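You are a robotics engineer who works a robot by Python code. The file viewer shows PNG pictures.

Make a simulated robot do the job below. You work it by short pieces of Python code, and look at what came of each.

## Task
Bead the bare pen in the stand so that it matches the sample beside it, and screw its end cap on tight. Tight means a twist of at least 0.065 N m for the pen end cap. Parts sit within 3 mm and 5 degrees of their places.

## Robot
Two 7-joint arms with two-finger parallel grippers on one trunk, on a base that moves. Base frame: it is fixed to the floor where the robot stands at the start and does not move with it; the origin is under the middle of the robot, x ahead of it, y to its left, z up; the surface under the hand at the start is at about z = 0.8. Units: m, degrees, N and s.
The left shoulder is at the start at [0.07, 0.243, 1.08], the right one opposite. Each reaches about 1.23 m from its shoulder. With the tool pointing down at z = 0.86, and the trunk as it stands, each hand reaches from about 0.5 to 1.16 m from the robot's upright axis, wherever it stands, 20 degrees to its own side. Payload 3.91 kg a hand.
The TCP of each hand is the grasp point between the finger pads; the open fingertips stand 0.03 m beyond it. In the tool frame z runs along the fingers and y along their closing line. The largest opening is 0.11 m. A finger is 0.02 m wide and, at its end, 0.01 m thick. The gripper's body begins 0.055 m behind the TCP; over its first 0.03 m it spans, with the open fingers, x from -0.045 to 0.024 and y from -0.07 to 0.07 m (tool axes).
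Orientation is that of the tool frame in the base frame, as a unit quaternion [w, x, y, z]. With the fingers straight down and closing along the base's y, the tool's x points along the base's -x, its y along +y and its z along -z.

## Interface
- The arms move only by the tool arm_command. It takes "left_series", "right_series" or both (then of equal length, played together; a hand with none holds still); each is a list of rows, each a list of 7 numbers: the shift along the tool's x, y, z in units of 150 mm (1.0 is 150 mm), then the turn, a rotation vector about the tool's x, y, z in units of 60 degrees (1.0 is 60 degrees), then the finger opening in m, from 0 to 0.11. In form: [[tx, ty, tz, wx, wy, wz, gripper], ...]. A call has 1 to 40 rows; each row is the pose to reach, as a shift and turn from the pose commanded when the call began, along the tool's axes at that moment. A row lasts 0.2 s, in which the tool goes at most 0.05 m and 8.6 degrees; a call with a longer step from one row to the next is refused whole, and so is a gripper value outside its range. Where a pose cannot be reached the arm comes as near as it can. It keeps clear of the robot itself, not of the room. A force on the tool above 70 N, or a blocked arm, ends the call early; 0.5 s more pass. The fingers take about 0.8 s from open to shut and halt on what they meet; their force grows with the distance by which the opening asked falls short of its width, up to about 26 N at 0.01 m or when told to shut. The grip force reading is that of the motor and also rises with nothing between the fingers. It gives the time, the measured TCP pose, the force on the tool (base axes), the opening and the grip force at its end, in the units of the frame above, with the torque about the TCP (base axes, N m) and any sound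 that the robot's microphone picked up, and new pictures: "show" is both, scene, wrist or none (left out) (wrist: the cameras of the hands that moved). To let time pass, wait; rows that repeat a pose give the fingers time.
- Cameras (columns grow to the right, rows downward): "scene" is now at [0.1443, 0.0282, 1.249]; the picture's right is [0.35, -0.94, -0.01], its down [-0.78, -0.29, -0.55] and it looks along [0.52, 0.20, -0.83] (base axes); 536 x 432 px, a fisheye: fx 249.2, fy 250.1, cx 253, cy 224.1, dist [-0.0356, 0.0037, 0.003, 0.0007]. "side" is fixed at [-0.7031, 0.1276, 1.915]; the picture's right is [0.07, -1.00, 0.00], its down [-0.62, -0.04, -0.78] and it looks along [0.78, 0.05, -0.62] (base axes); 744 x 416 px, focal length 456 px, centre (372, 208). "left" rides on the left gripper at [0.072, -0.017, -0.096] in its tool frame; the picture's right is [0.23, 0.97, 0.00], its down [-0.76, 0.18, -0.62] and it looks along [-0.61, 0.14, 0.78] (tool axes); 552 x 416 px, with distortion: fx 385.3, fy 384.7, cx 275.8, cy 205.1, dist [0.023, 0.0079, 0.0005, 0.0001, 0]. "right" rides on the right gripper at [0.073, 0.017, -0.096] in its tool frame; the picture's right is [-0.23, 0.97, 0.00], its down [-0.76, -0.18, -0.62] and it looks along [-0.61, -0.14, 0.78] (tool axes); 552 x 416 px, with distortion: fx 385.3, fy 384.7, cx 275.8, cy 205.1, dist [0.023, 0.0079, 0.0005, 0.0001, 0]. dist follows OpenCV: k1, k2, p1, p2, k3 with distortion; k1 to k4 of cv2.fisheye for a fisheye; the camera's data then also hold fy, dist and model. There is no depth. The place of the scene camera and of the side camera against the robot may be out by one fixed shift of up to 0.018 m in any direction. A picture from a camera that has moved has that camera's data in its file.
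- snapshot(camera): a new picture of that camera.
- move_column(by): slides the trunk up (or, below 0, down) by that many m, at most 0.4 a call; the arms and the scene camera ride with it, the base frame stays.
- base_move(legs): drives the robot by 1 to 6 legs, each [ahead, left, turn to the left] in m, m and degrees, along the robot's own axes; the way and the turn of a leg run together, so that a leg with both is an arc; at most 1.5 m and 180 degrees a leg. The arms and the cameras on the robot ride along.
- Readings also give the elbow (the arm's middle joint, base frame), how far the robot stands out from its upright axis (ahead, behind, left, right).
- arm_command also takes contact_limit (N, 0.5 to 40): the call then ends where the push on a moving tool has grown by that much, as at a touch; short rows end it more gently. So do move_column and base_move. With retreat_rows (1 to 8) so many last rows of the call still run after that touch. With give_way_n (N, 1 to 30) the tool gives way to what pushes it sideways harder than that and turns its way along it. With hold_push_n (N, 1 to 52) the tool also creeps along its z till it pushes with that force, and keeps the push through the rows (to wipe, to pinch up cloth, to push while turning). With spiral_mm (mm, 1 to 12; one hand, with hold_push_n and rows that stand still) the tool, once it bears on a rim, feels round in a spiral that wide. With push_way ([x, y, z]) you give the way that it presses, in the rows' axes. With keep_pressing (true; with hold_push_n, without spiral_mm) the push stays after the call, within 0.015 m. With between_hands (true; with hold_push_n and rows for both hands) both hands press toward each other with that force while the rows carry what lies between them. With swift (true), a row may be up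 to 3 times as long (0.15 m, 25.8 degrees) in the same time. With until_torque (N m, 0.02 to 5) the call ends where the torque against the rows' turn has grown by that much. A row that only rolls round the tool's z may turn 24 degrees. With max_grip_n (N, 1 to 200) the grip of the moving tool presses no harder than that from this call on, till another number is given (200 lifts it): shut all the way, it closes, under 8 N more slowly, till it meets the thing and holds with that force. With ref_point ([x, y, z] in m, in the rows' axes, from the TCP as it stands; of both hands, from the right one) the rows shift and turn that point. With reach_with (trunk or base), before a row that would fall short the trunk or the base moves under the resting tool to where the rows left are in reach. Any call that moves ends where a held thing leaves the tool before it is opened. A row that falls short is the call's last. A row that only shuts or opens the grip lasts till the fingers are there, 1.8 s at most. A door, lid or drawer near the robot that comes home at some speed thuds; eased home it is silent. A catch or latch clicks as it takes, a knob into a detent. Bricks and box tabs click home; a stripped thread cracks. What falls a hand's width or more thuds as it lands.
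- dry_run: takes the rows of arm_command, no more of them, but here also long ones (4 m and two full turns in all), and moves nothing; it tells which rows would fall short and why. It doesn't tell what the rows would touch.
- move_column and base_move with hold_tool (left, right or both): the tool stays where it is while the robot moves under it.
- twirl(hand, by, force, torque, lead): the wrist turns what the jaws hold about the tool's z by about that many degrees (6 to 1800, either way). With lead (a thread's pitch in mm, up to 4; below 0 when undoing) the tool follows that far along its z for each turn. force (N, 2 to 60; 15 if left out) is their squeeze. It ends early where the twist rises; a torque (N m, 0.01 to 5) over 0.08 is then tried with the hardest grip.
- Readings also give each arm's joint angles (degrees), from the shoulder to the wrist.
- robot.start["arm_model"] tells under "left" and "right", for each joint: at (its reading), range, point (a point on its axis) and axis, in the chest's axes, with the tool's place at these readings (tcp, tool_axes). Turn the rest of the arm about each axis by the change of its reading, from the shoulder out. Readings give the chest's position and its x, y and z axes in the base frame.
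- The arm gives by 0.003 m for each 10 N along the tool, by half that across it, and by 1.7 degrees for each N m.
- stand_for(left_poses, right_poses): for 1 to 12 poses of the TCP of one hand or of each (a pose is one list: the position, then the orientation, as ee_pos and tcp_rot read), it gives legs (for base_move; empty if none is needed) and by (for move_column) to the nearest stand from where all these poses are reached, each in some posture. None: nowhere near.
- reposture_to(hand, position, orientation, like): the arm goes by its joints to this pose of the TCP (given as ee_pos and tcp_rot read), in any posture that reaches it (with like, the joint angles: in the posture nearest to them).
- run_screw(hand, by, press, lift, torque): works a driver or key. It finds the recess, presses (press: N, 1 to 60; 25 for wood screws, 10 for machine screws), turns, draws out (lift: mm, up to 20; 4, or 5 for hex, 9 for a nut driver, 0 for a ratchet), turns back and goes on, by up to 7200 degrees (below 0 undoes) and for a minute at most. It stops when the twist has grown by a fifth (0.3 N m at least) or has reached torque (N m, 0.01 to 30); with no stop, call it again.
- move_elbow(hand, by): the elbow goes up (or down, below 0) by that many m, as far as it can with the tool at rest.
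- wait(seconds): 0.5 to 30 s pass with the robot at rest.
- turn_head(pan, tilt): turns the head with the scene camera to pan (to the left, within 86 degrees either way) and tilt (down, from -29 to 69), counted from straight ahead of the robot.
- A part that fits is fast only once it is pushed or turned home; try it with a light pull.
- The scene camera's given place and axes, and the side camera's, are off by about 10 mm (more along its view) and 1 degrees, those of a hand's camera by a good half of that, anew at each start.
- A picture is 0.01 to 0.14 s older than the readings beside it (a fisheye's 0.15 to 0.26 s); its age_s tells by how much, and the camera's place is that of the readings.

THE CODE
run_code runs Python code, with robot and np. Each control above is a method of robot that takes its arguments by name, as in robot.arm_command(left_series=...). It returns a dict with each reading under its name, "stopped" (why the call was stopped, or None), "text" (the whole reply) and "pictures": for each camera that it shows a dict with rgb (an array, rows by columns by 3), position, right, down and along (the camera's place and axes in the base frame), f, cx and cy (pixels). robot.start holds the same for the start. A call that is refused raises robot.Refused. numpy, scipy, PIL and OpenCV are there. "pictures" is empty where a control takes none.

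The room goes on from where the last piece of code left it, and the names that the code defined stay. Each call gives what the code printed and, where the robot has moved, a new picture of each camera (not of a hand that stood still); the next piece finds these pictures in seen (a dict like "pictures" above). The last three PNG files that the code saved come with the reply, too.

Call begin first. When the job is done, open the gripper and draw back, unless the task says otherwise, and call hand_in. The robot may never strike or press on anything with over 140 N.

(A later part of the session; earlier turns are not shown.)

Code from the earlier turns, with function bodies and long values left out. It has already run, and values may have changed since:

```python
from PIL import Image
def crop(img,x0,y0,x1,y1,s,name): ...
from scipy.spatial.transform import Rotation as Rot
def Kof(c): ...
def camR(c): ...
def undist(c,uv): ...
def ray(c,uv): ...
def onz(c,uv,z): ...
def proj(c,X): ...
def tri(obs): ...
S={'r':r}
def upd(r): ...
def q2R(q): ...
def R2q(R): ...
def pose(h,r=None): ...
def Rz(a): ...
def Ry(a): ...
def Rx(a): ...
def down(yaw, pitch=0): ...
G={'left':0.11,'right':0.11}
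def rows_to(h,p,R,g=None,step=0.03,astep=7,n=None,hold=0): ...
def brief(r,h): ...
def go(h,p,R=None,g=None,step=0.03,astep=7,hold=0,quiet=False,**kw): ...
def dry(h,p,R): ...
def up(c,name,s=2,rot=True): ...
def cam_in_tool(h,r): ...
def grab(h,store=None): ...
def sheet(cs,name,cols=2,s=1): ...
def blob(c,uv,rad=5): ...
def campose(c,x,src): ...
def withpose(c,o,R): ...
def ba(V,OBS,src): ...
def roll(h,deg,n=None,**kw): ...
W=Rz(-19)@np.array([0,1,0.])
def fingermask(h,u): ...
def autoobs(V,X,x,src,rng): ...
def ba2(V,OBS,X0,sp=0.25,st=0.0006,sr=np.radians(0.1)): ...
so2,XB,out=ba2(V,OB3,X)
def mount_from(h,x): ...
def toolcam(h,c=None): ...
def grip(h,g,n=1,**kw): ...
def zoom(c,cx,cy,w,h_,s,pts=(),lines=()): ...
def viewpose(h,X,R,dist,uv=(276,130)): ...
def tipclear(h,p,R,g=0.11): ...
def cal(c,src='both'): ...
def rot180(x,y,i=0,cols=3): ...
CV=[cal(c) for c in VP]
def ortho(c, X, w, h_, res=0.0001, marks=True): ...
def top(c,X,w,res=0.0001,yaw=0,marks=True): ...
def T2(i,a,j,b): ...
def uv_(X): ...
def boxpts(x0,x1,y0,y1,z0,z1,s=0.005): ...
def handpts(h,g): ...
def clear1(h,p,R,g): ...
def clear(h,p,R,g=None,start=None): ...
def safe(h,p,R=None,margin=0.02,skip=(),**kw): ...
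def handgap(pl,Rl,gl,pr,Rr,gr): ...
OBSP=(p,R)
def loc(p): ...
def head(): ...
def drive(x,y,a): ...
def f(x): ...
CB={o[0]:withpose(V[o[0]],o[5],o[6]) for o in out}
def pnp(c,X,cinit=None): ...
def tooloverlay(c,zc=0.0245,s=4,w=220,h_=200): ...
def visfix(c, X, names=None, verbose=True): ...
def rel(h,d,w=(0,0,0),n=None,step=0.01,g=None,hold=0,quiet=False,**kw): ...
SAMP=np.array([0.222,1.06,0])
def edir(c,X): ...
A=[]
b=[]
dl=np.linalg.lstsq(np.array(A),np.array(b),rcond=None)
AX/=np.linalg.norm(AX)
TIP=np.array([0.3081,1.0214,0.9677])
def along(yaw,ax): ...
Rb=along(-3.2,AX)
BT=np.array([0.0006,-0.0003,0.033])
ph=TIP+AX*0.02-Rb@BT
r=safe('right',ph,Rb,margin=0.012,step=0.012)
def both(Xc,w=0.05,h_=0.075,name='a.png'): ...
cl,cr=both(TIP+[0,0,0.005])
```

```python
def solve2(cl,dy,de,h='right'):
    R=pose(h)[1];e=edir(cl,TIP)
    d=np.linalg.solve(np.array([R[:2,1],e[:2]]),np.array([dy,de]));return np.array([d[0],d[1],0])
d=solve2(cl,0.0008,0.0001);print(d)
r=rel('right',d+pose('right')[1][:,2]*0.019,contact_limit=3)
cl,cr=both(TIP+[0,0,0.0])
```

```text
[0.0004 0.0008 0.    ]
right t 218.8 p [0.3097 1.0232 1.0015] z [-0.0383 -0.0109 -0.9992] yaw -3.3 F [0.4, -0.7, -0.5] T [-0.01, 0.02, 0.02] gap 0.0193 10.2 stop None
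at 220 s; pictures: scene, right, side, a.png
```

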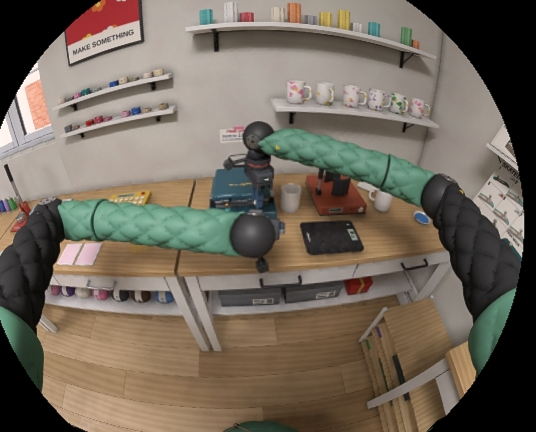

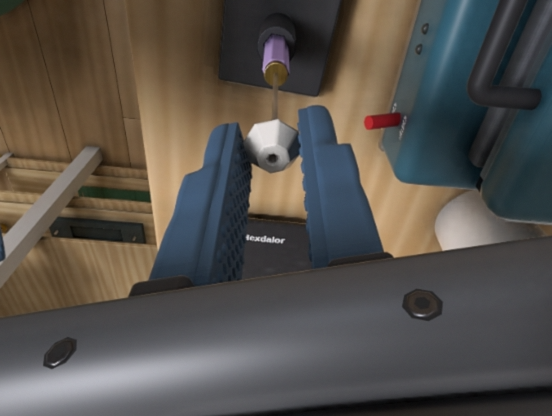

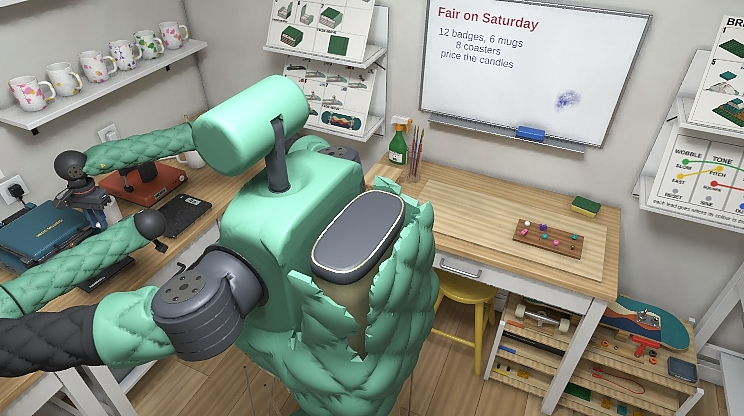

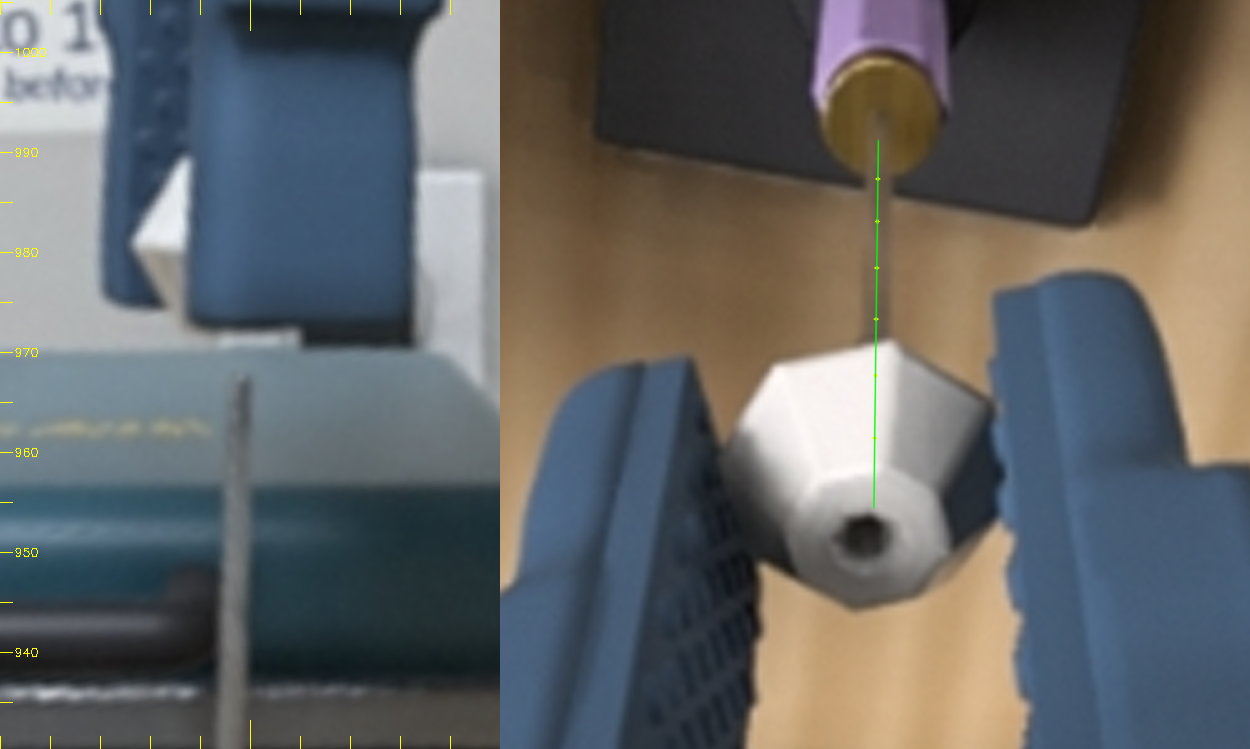

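```python
d=solve2(cl,0.0003,0.0006);print(d)
r=rel('right',d,hold=1)
cl,cr=both(TIP+[0,0,0.0],name='a.png')
r=rel('right',pose('right')[1][:,2]*0.009,step=0.0015,contact_limit=2.5)
cl,cr=both(TIP+[0,0,0.0],name='b.png');brief(S['r'],'right')
```

```text
[0.0007 0.0003 0.    ]
right t 220.3 p [0.3102 1.0227 1.0038] z [-0.0383 -0.0109 -0.9992] yaw -3.3 F [-0.5, 0.8, -0.7] T [0.01, 0.01, 0.03] gap 0.0193 9.9 stop None
right t 222.9 p [0.3111 1.0229 0.9935] z [-0.0384 -0.0129 -0.9992] yaw -3.3 F [-0.7, -0.5, -0.1] T [0.0, 0.02, 0.02] gap 0.0193 9.8 stop None
right t 223.9 p [0.3111 1.023  0.9938] z [-0.0383 -0.0109 -0.9992] yaw -3.3 F [-0.2, -0.1, 0.3] T [-0.03, 0.0, -0.01] gap 0.0193 10.2 stop None
at 224 s; pictures: scene, right, side, a.png, b.png
```

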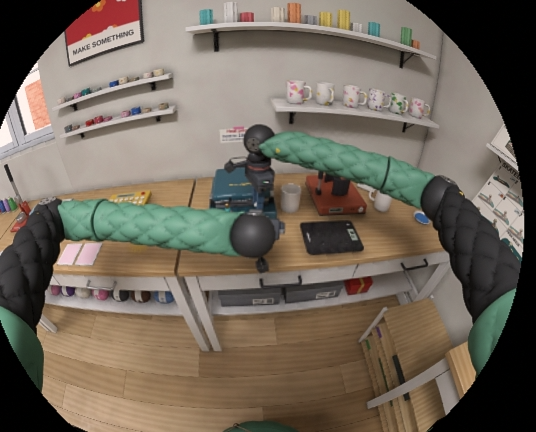

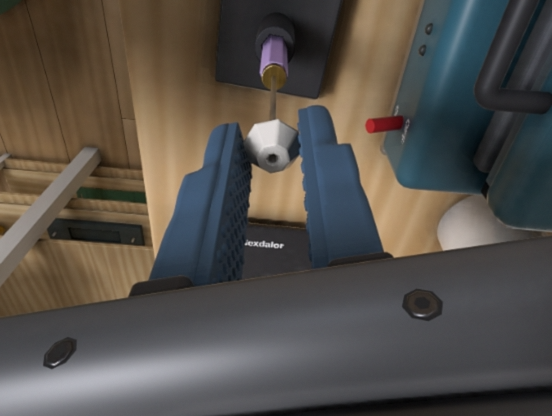

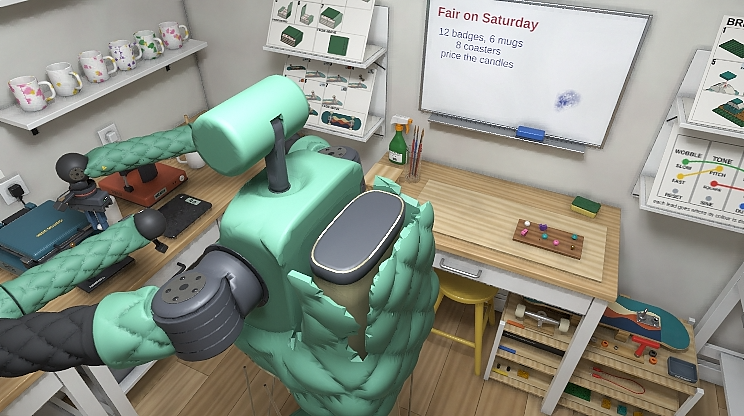

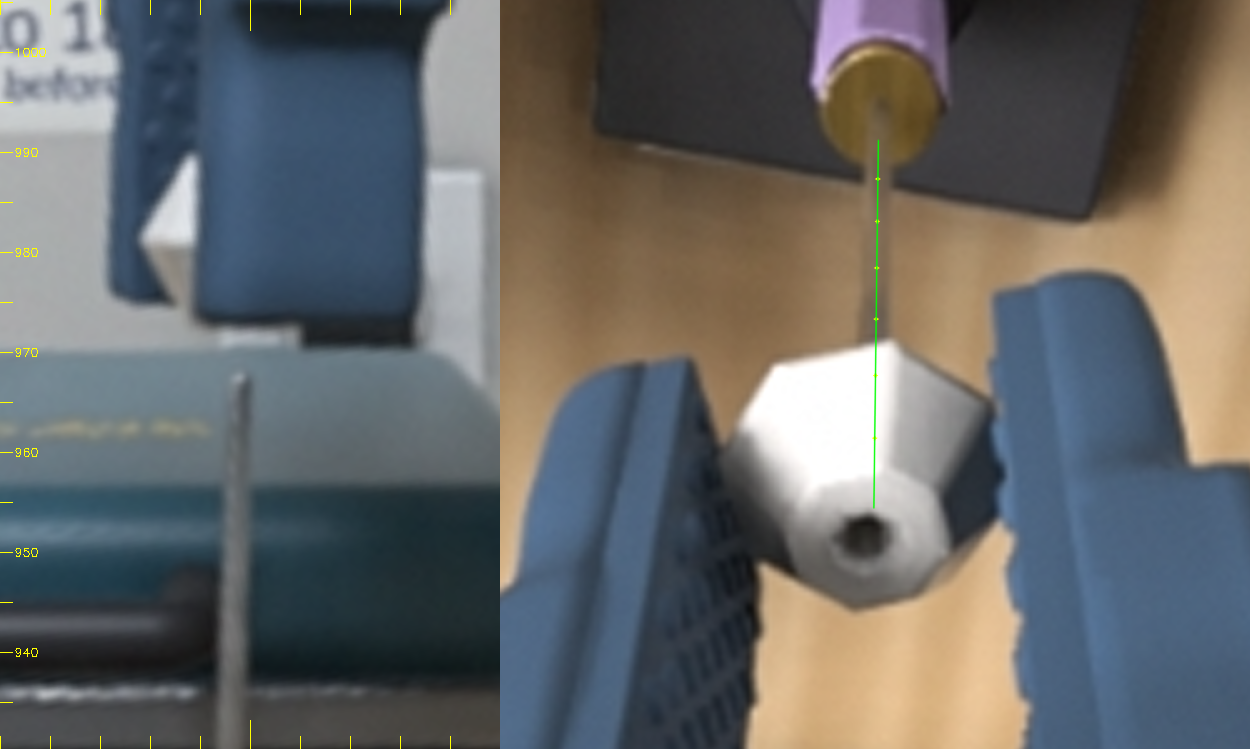

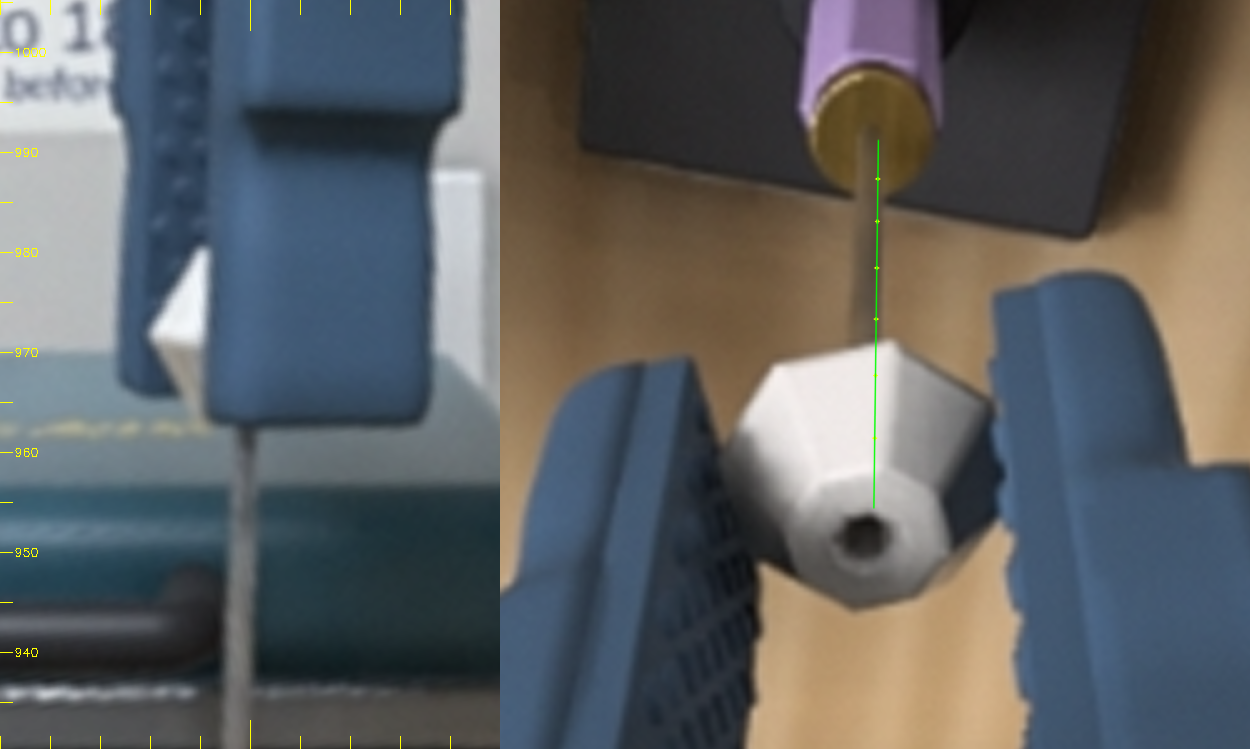

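```python
d=solve2(cl,-0.0002,-0.0008)
r=rel('right',d-AX*0.027,step=0.003,contact_limit=3)
cl,cr=both(TIP+[0,0,-0.03],name='a.png');brief(S['r'],'right')
```

```text
right t 226.3 p [0.3095 1.0214 0.9668] z [-0.0384 -0.0129 -0.9992] yaw -3.3 F [-0.6, -0.3, 0.1] T [0.02, -0.01, -0.01] gap 0.0193 10.1 stop None
right t 227.3 p [0.3095 1.0215 0.9669] z [-0.0383 -0.0109 -0.9992] yaw -3.3 F [0.8, 0.6, 0.0] T [-0.03, -0.02, 0.0] gap 0.0193 9.8 stop None
at 227 s; pictures: scene, right, side, a.png
```

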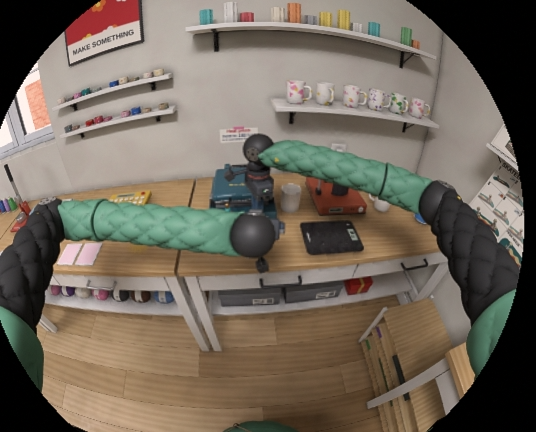

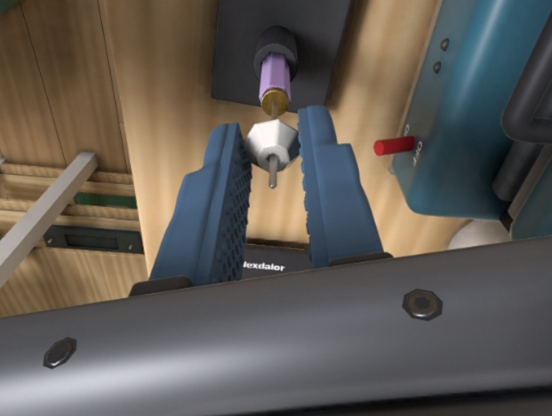

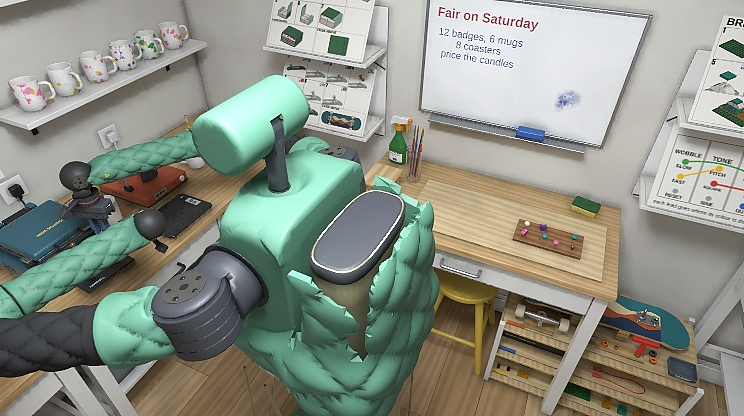

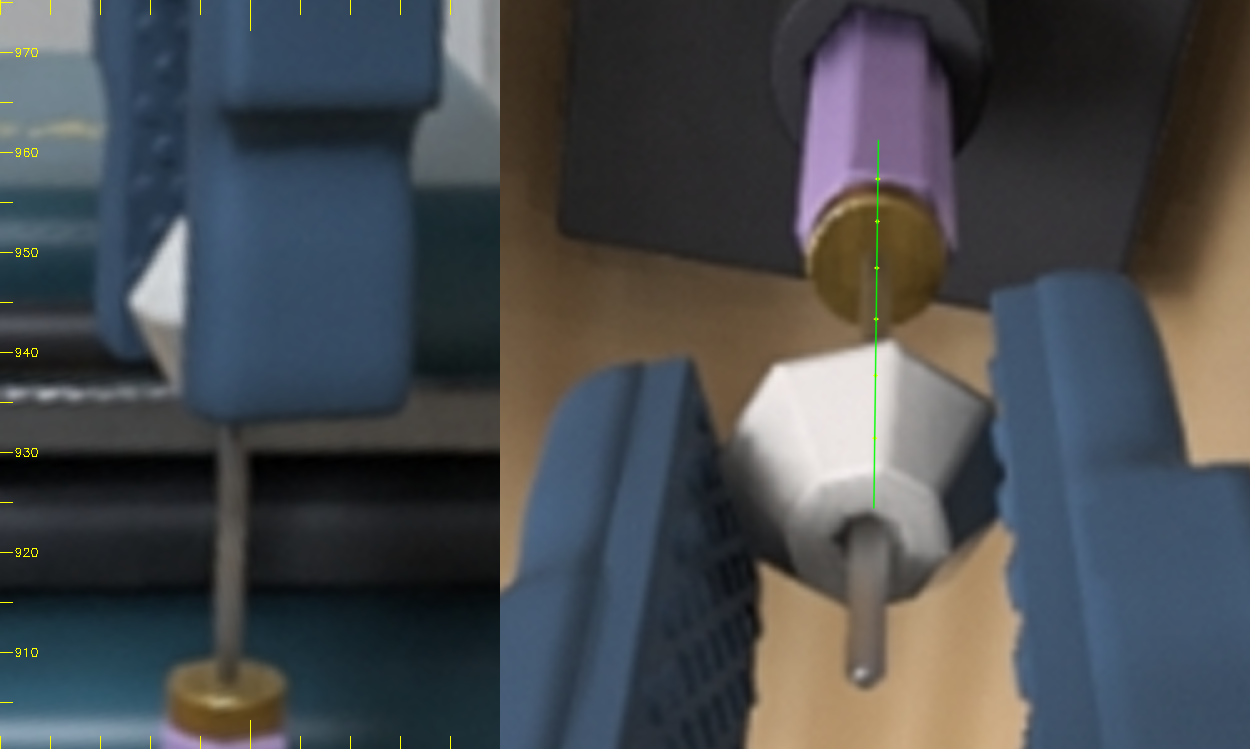

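```python
p,R=pose('right');print(clear('right',p-AX*0.03,R,0.034),handgap(*pose('left'),0.11,p-AX*0.03,R,0.034))
r=rel('right',-AX*0.0285,step=0.003,contact_limit=3)
cl,cr=both(TIP+[0,0,-0.04],name='a.png');brief(S['r'],'right')
r=grip('right',0.032,2)
cl,cr=both(TIP+[0,0,-0.04],name='b.png');brief(S['r'],'right')
```

```text
{'sample': 0.035, 'bare': 0.008, 'hot': 0.034, 'sw': 0.055} 0.03963982641498921
right t 229.7 p [0.3078 1.0217 0.9397] z [-0.0383 -0.0109 -0.9992] yaw -3.3 F [-0.7, -0.2, -0.7] T [-0.01, 0.01, 0.0] gap 0.0193 9.9 stop None
right t 230.7 p [0.3077 1.0217 0.9397] z [-0.0383 -0.0109 -0.9992] yaw -3.3 F [0.0, 0.3, -0.1] T [0.03, 0.01, 0.02] gap 0.0193 10.1 stop None
right t 232.6 p [0.3072 1.0224 0.9375] z [-0.0384 -0.0129 -0.9992] yaw -3.3 F [-0.5, 0.7, 0.2] T [0.0, 0.03, 0.03] gap 0.0318 0.0 stop None
at 233 s; pictures: scene, right, side, a.png, b.png
```

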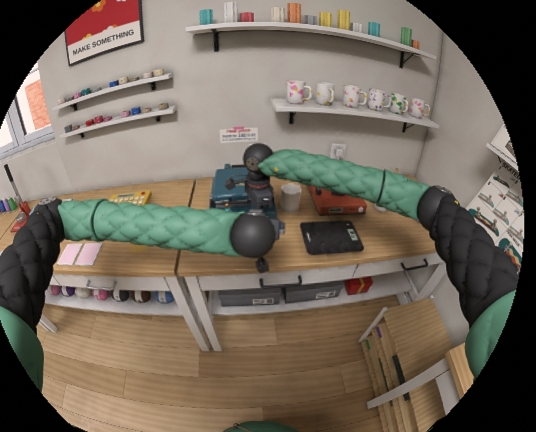

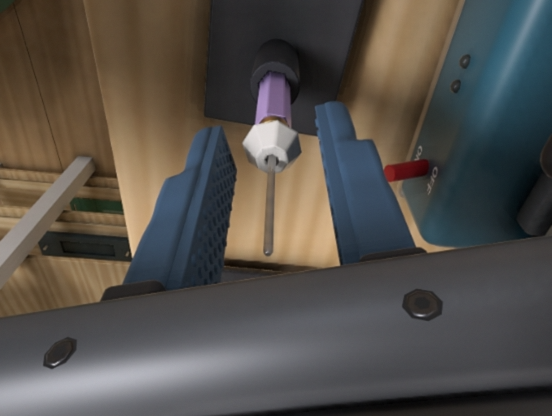

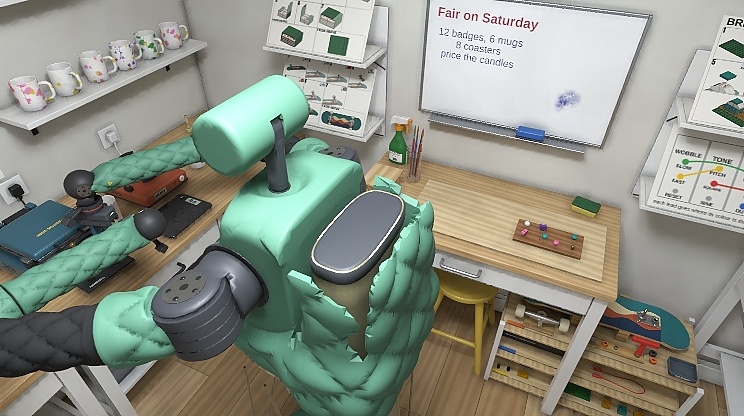

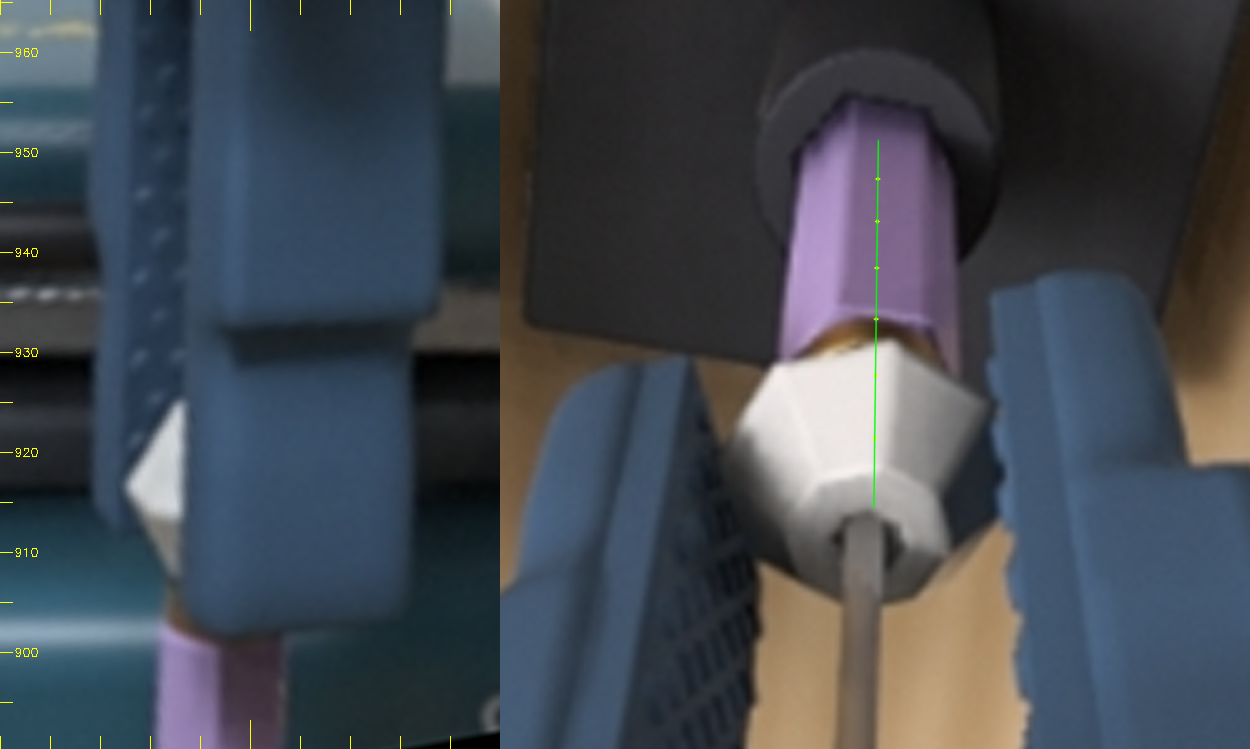

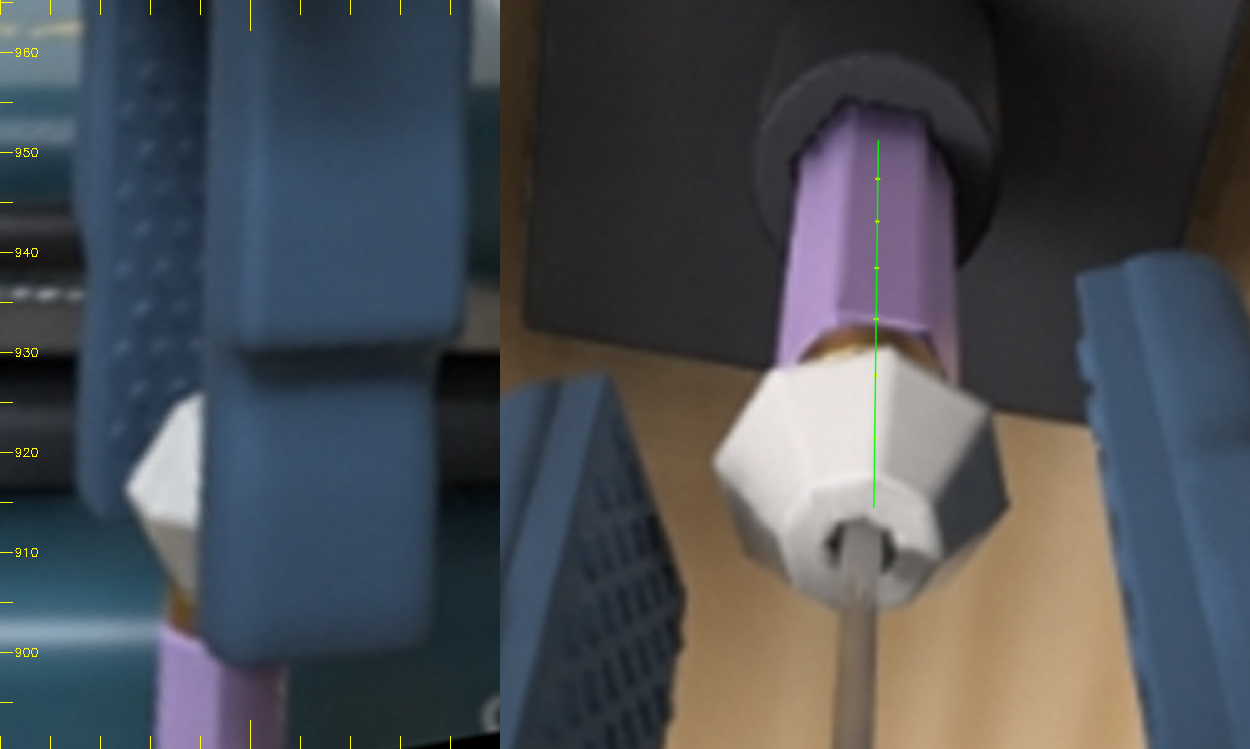

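```python
r=rel('right',AX*0.1,step=0.01,contact_limit=4)
r=rel('right',[0,0,0.08],step=0.03)
cl=cal(grab('left'))
sheet([ortho(cl,[0.308,1.0215,0.935],0.04,0.11,0.000125),ortho(cl,[0.222,1.06,0.935],0.04,0.11,0.000125)],'a.png',cols=2)
```

```text
right t 236.9 p [0.3107 1.0237 1.0375] z [-0.0383 -0.0109 -0.9992] yaw -3.3 F [-0.9, -0.1, 0.4] T [0.0, -0.01, -0.01] gap 0.0318 0.1 stop None
right t 237.9 p [0.3103 1.022  1.1196] z [-0.0384 -0.0129 -0.9992] yaw -3.3 F [0.4, -0.1, 0.1] T [0.0, 0.0, -0.05] gap 0.0318 0.1 stop None
at 238 s; pictures: scene, right, side, a.png
```

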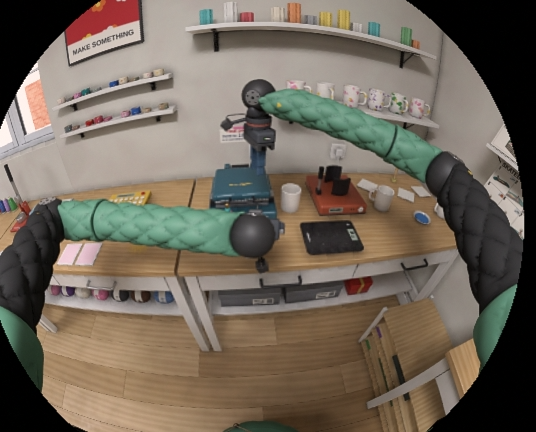

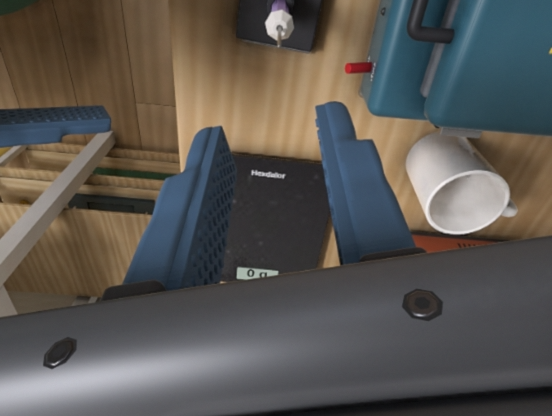

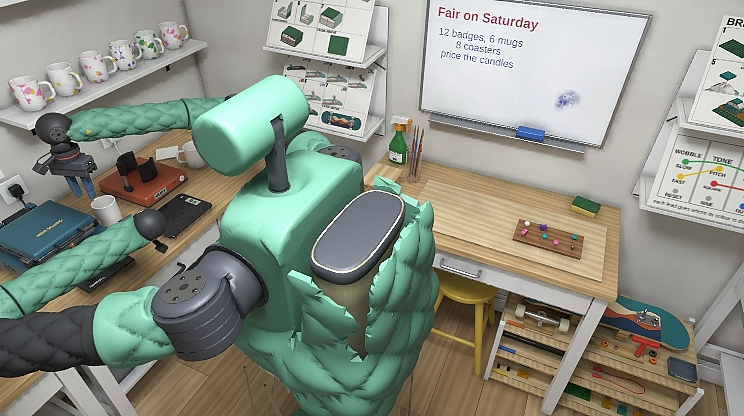

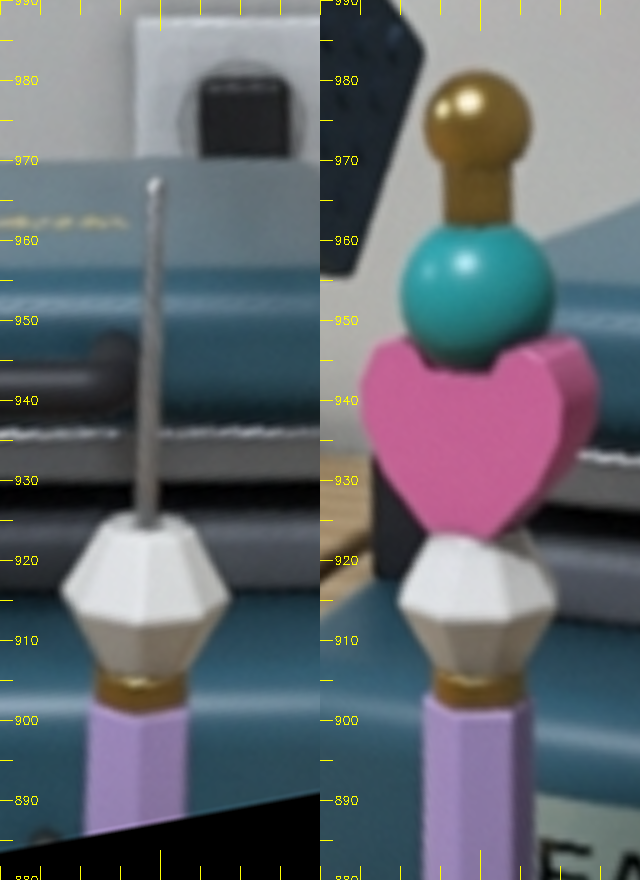

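```python
def to_desk():
    r=safe('left',OBSP[0]-0.06*W+[0,0,0.08],OBSP[1],quiet=True)
    r=safe('left',loc([0.6,0.25,1.17]),down(head()),quiet=True)
    r=safe('right',loc([0.6,-0.25,1.15]),down(head()-30),quiet=True)
    x,y,a=S['r']['robot x, y, heading']
    r=drive(x,y,0)
    r=drive(-0.05,0.08,-35)
def to_bench():
    r=safe('right',loc([0.6,-0.25,1.15]),down(head()-40),quiet=True)
    x,y,a=S['r']['robot x, y, heading']
    r=drive(x,y,0)
    r=drive(-0.02,0.281,68)
    brief(r,'right')
to_desk()
PH=XB['ph'].copy()
sheet([top(CB[i],PH+[0,0,0.003],0.05,0.000125,0) for i in(11,15,16,17,18,19,21,1)],'a.png',cols=4)
```

```text
drive None [-0.0245, 0.2859, 0.1]
drive None [-0.0509, 0.0786, -35.2]
at 252 s; pictures: scene, right, left, side, a.png
```

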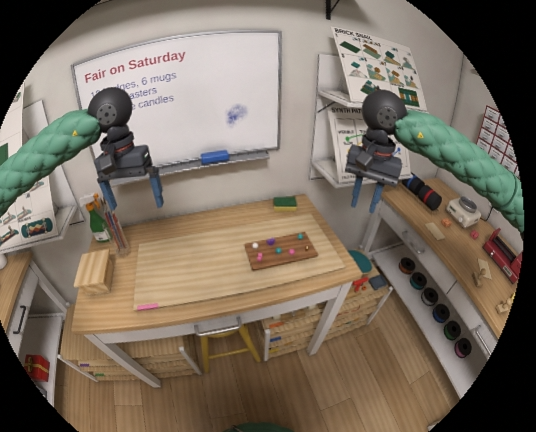

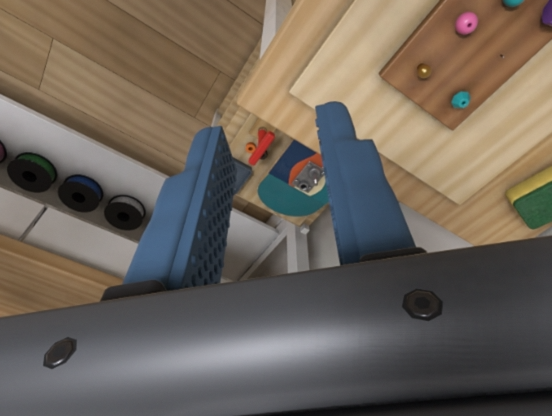

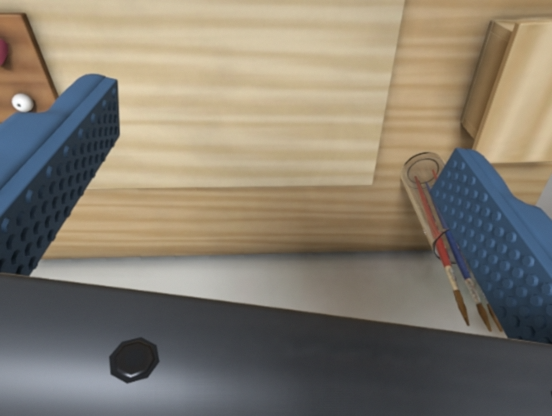

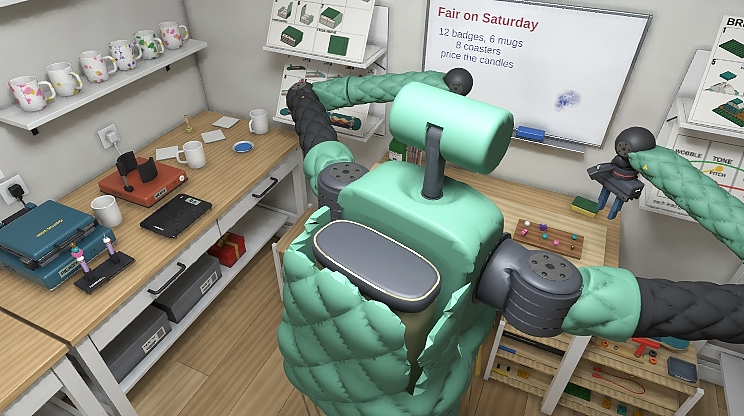

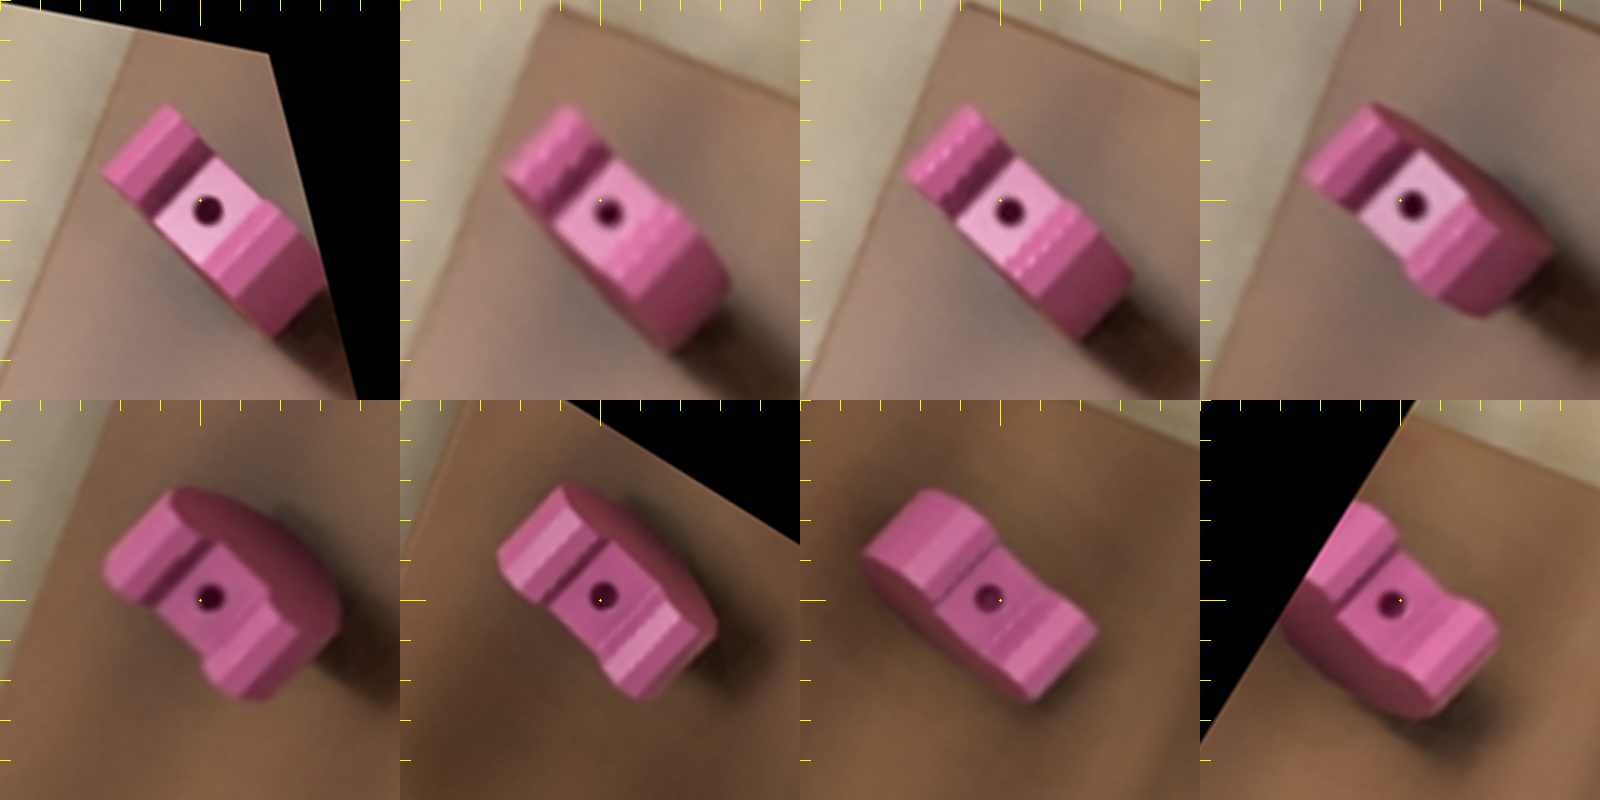

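```python
XB2={k:v for k,v in XB.items() if k!='wf'}
r=safe('right',[PH[0]-0.02,PH[1],1.03],down(-43))
r=safe('right',[PH[0],PH[1],0.925],down(-43),g=0.032,margin=0.02)
r=rel('right',np.array([PH[0],PH[1],0.89])-pose('right')[0],step=0.012,contact_limit=4)
c=grab('right');cc,pt,Rt=visfix(c,XB2,['ph','pu','tr']);print('hole in tool',Rt.T@(PH-pt),Rt[:,2])
Image.fromarray(np.hstack([tooloverlay(c,s=3.5),top(cc,PH,0.07,0.0001,-43)[:700]])).save('a.png')
```

```text
right t 255.3 p [ 0.5087 -0.3573  1.0294] z [ 0.  0. -1.] yaw -43.1 F [0.0, -0.2, -0.5] T [0.01, -0.02, 0.0] gap 0.0318 0.1 stop None
right t 256.7 p [ 0.5285 -0.3582  0.9256] z [-0.0007 -0.0019 -1.    ] yaw -43.1 F [0.0, 0.6, 0.1] T [0.01, -0.02, 0.02] gap 0.0318 0.0 stop None
right t 258.5 p [ 0.5292 -0.3567  0.8884] z [-0.0007 -0.0019 -1.    ] yaw -43.1 F [0.1, 0.4, 1.0] T [0.0, 0.01, 0.0] gap 0.0318 0.1 stop None
visfix ['ph', 'pu', 'tr'] shift mm [-0.8339  1.4893  3.8771] res 4.0081033835407425 tcp [ 0.5282 -0.3551  0.8928] read [ 0.5292 -0.3566  0.8885]
hole in tool [-0.0028 -0.0009  0.0517] [-0.0022  0.0043 -1.    ]
at 259 s; pictures: scene, right, side, a.png
```

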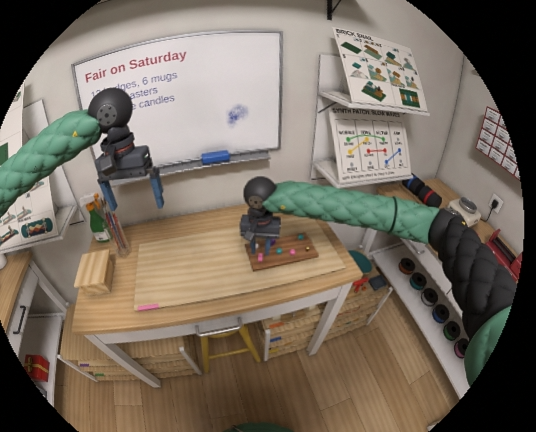

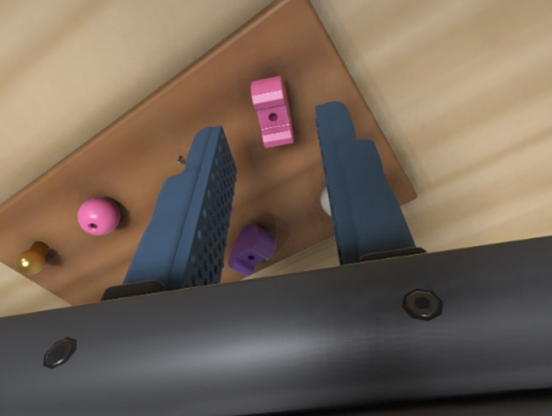

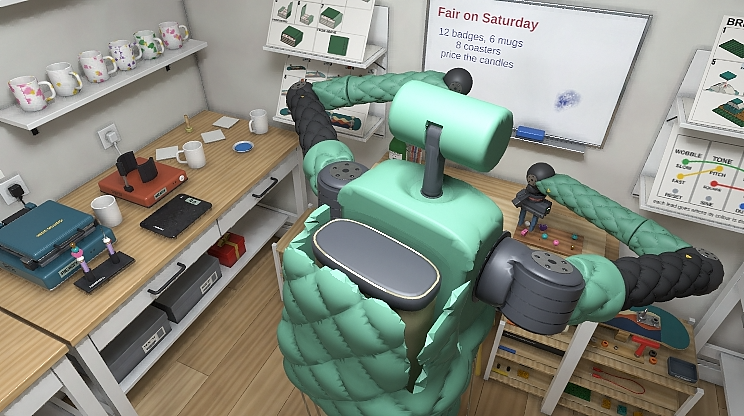

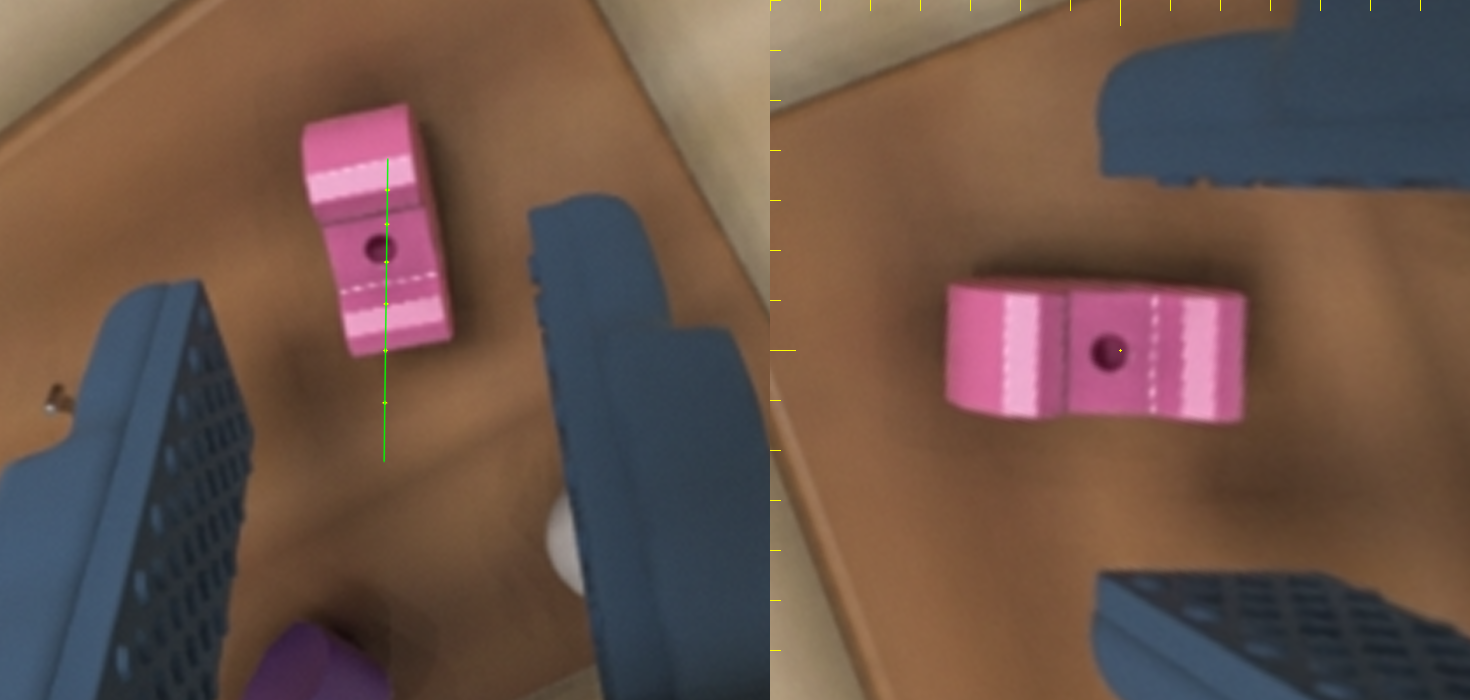

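```python
cc,pt,Rt=visfix(c,XB2,['ph','pu','pr']);print('hole in tool',Rt.T@(PH-pt),Rt[:,2])
HT=np.array([0,-0.00035,0.0145])
d=PH-(pt+Rt@HT);print(d)
r=rel('right',[d[0],d[1],d[2]+0.008],w=[0,0,-0.8],step=0.008,contact_limit=4)
c=grab('right');cc,pt,Rt=visfix(c,XB2,['ph','pr']);print('hole in tool',Rt.T@(PH-pt),Rt[:,2])
d=PH-(pt+Rt@HT);print(d)
r=rel('right',[d[0]*0.7,d[1]*0.7,d[2]],step=0.004,contact_limit=4)
c=grab('right');cc,pt,Rt=visfix(c,XB2,['ph','pr']);print('hole in tool',Rt.T@(PH-pt),Rt[:,2])
Image.fromarray(tooloverlay(c,s=3.5)).save('a.png')
```

```text
visfix ['ph', 'pr', 'pu'] shift mm [ 0.4681 -0.0431  0.1216] res 0.2247016132584463 tcp [ 0.5301 -0.3568  0.8893] read [ 0.5292 -0.3566  0.8885]
hole in tool [-0.     -0.0007  0.0483] [-0.0013 -0.0011 -1.    ]
[-0.0003 -0.0003 -0.0338]
right t 260.6 p [ 0.5297 -0.3573  0.8639] z [-0.0019  0.0007 -1.    ] yaw -43.5 F [0.3, -0.4, -0.7] T [-0.03, 0.03, 0.0] gap 0.0318 0.0 stop None
visfix ['ph', 'pr'] shift mm [-0.5521 -0.0394  0.2861] res 0.013706565638003099 tcp [ 0.5293 -0.3577  0.8632] read [ 0.5298 -0.3574  0.8641]
hole in tool [0.0001 0.0004 0.0222] [-0.0009 -0.0009 -1.    ]
[ 0.0005  0.0006 -0.0077]
right t 261.9 p [ 0.5296 -0.3567  0.8539] z [ 0.  0. -1.] yaw -43.5 F [1.2, -0.3, 0.0] T [0.0, -0.02, 0.02] gap 0.0318 0.0 stop None
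visfix ['ph'] shift mm [ 0.0477  0.0948 -0.0338] res 0.0006921351339315152 tcp [ 0.5302 -0.3572  0.8551] read [ 0.5296 -0.3567  0.854 ]
hole in tool [ 0.0003 -0.0006  0.0141] [-0.0014 -0.0001 -1.    ]
at 262 s; pictures: scene, right, side, a.png
```

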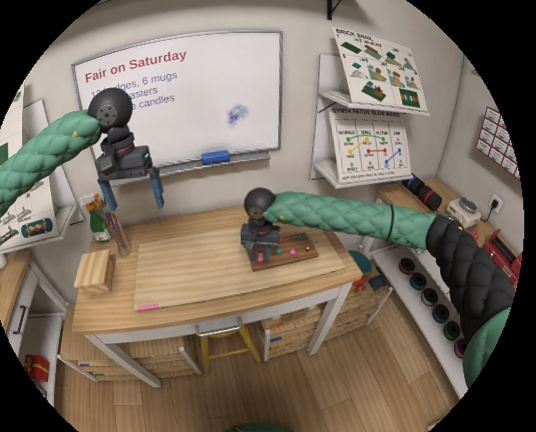

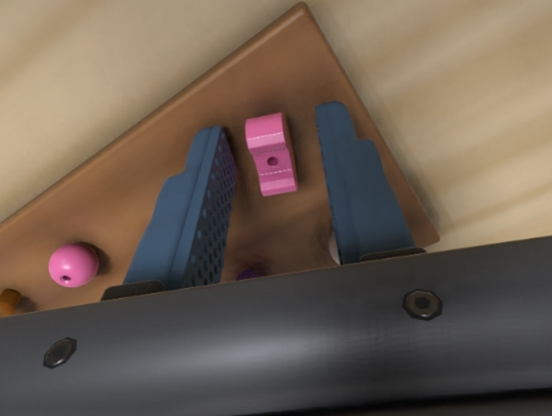

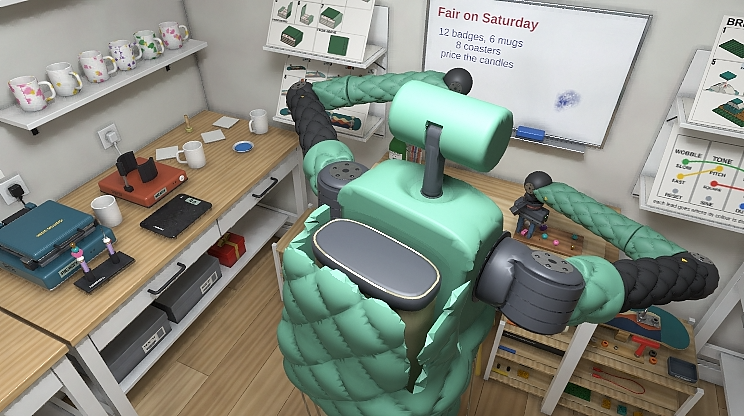

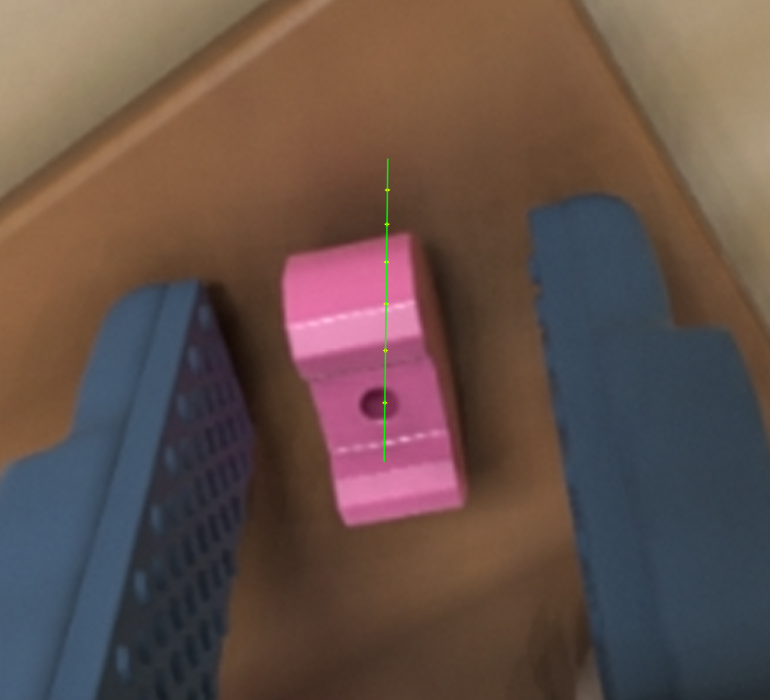

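```python
r=grip('right',0.0,1,max_grip_n=12);brief(r,'right');c1=grab('right')
r=rel('right',[0,0,0.016],step=0.002,contact_limit=5)
c2=grab('right')
if r['stopped'] is None: r=rel('right',[0,0,0.07],step=0.02)
c3=grab('right')
sheet([tooloverlay(c,s=2.5) for c in(c1,c2,c3)],'a.png',cols=3)
```

```text
right t 264.2 p [ 0.5293 -0.3571  0.8538] z [ 0.0007  0.0019 -1.    ] yaw -43.5 F [-0.2, 0.2, -0.6] T [-0.01, 0.01, 0.04] gap 0.0117 10.2 stop None
right t 266.6 p [ 0.53   -0.3586  0.8708] z [ 0.0007  0.0019 -1.    ] yaw -43.5 F [-0.1, -0.2, 0.0] T [0.02, 0.01, 0.0] gap 0.0117 11.0 stop None
right t 268.3 p [ 0.5282 -0.3552  0.9414] z [ 0.0019 -0.0007 -1.    ] yaw -43.5 F [-1.1, 0.2, -0.2] T [0.0, -0.01, -0.01] gap 0.0117 10.8 stop None
at 269 s; pictures: scene, right, side, a.png
```

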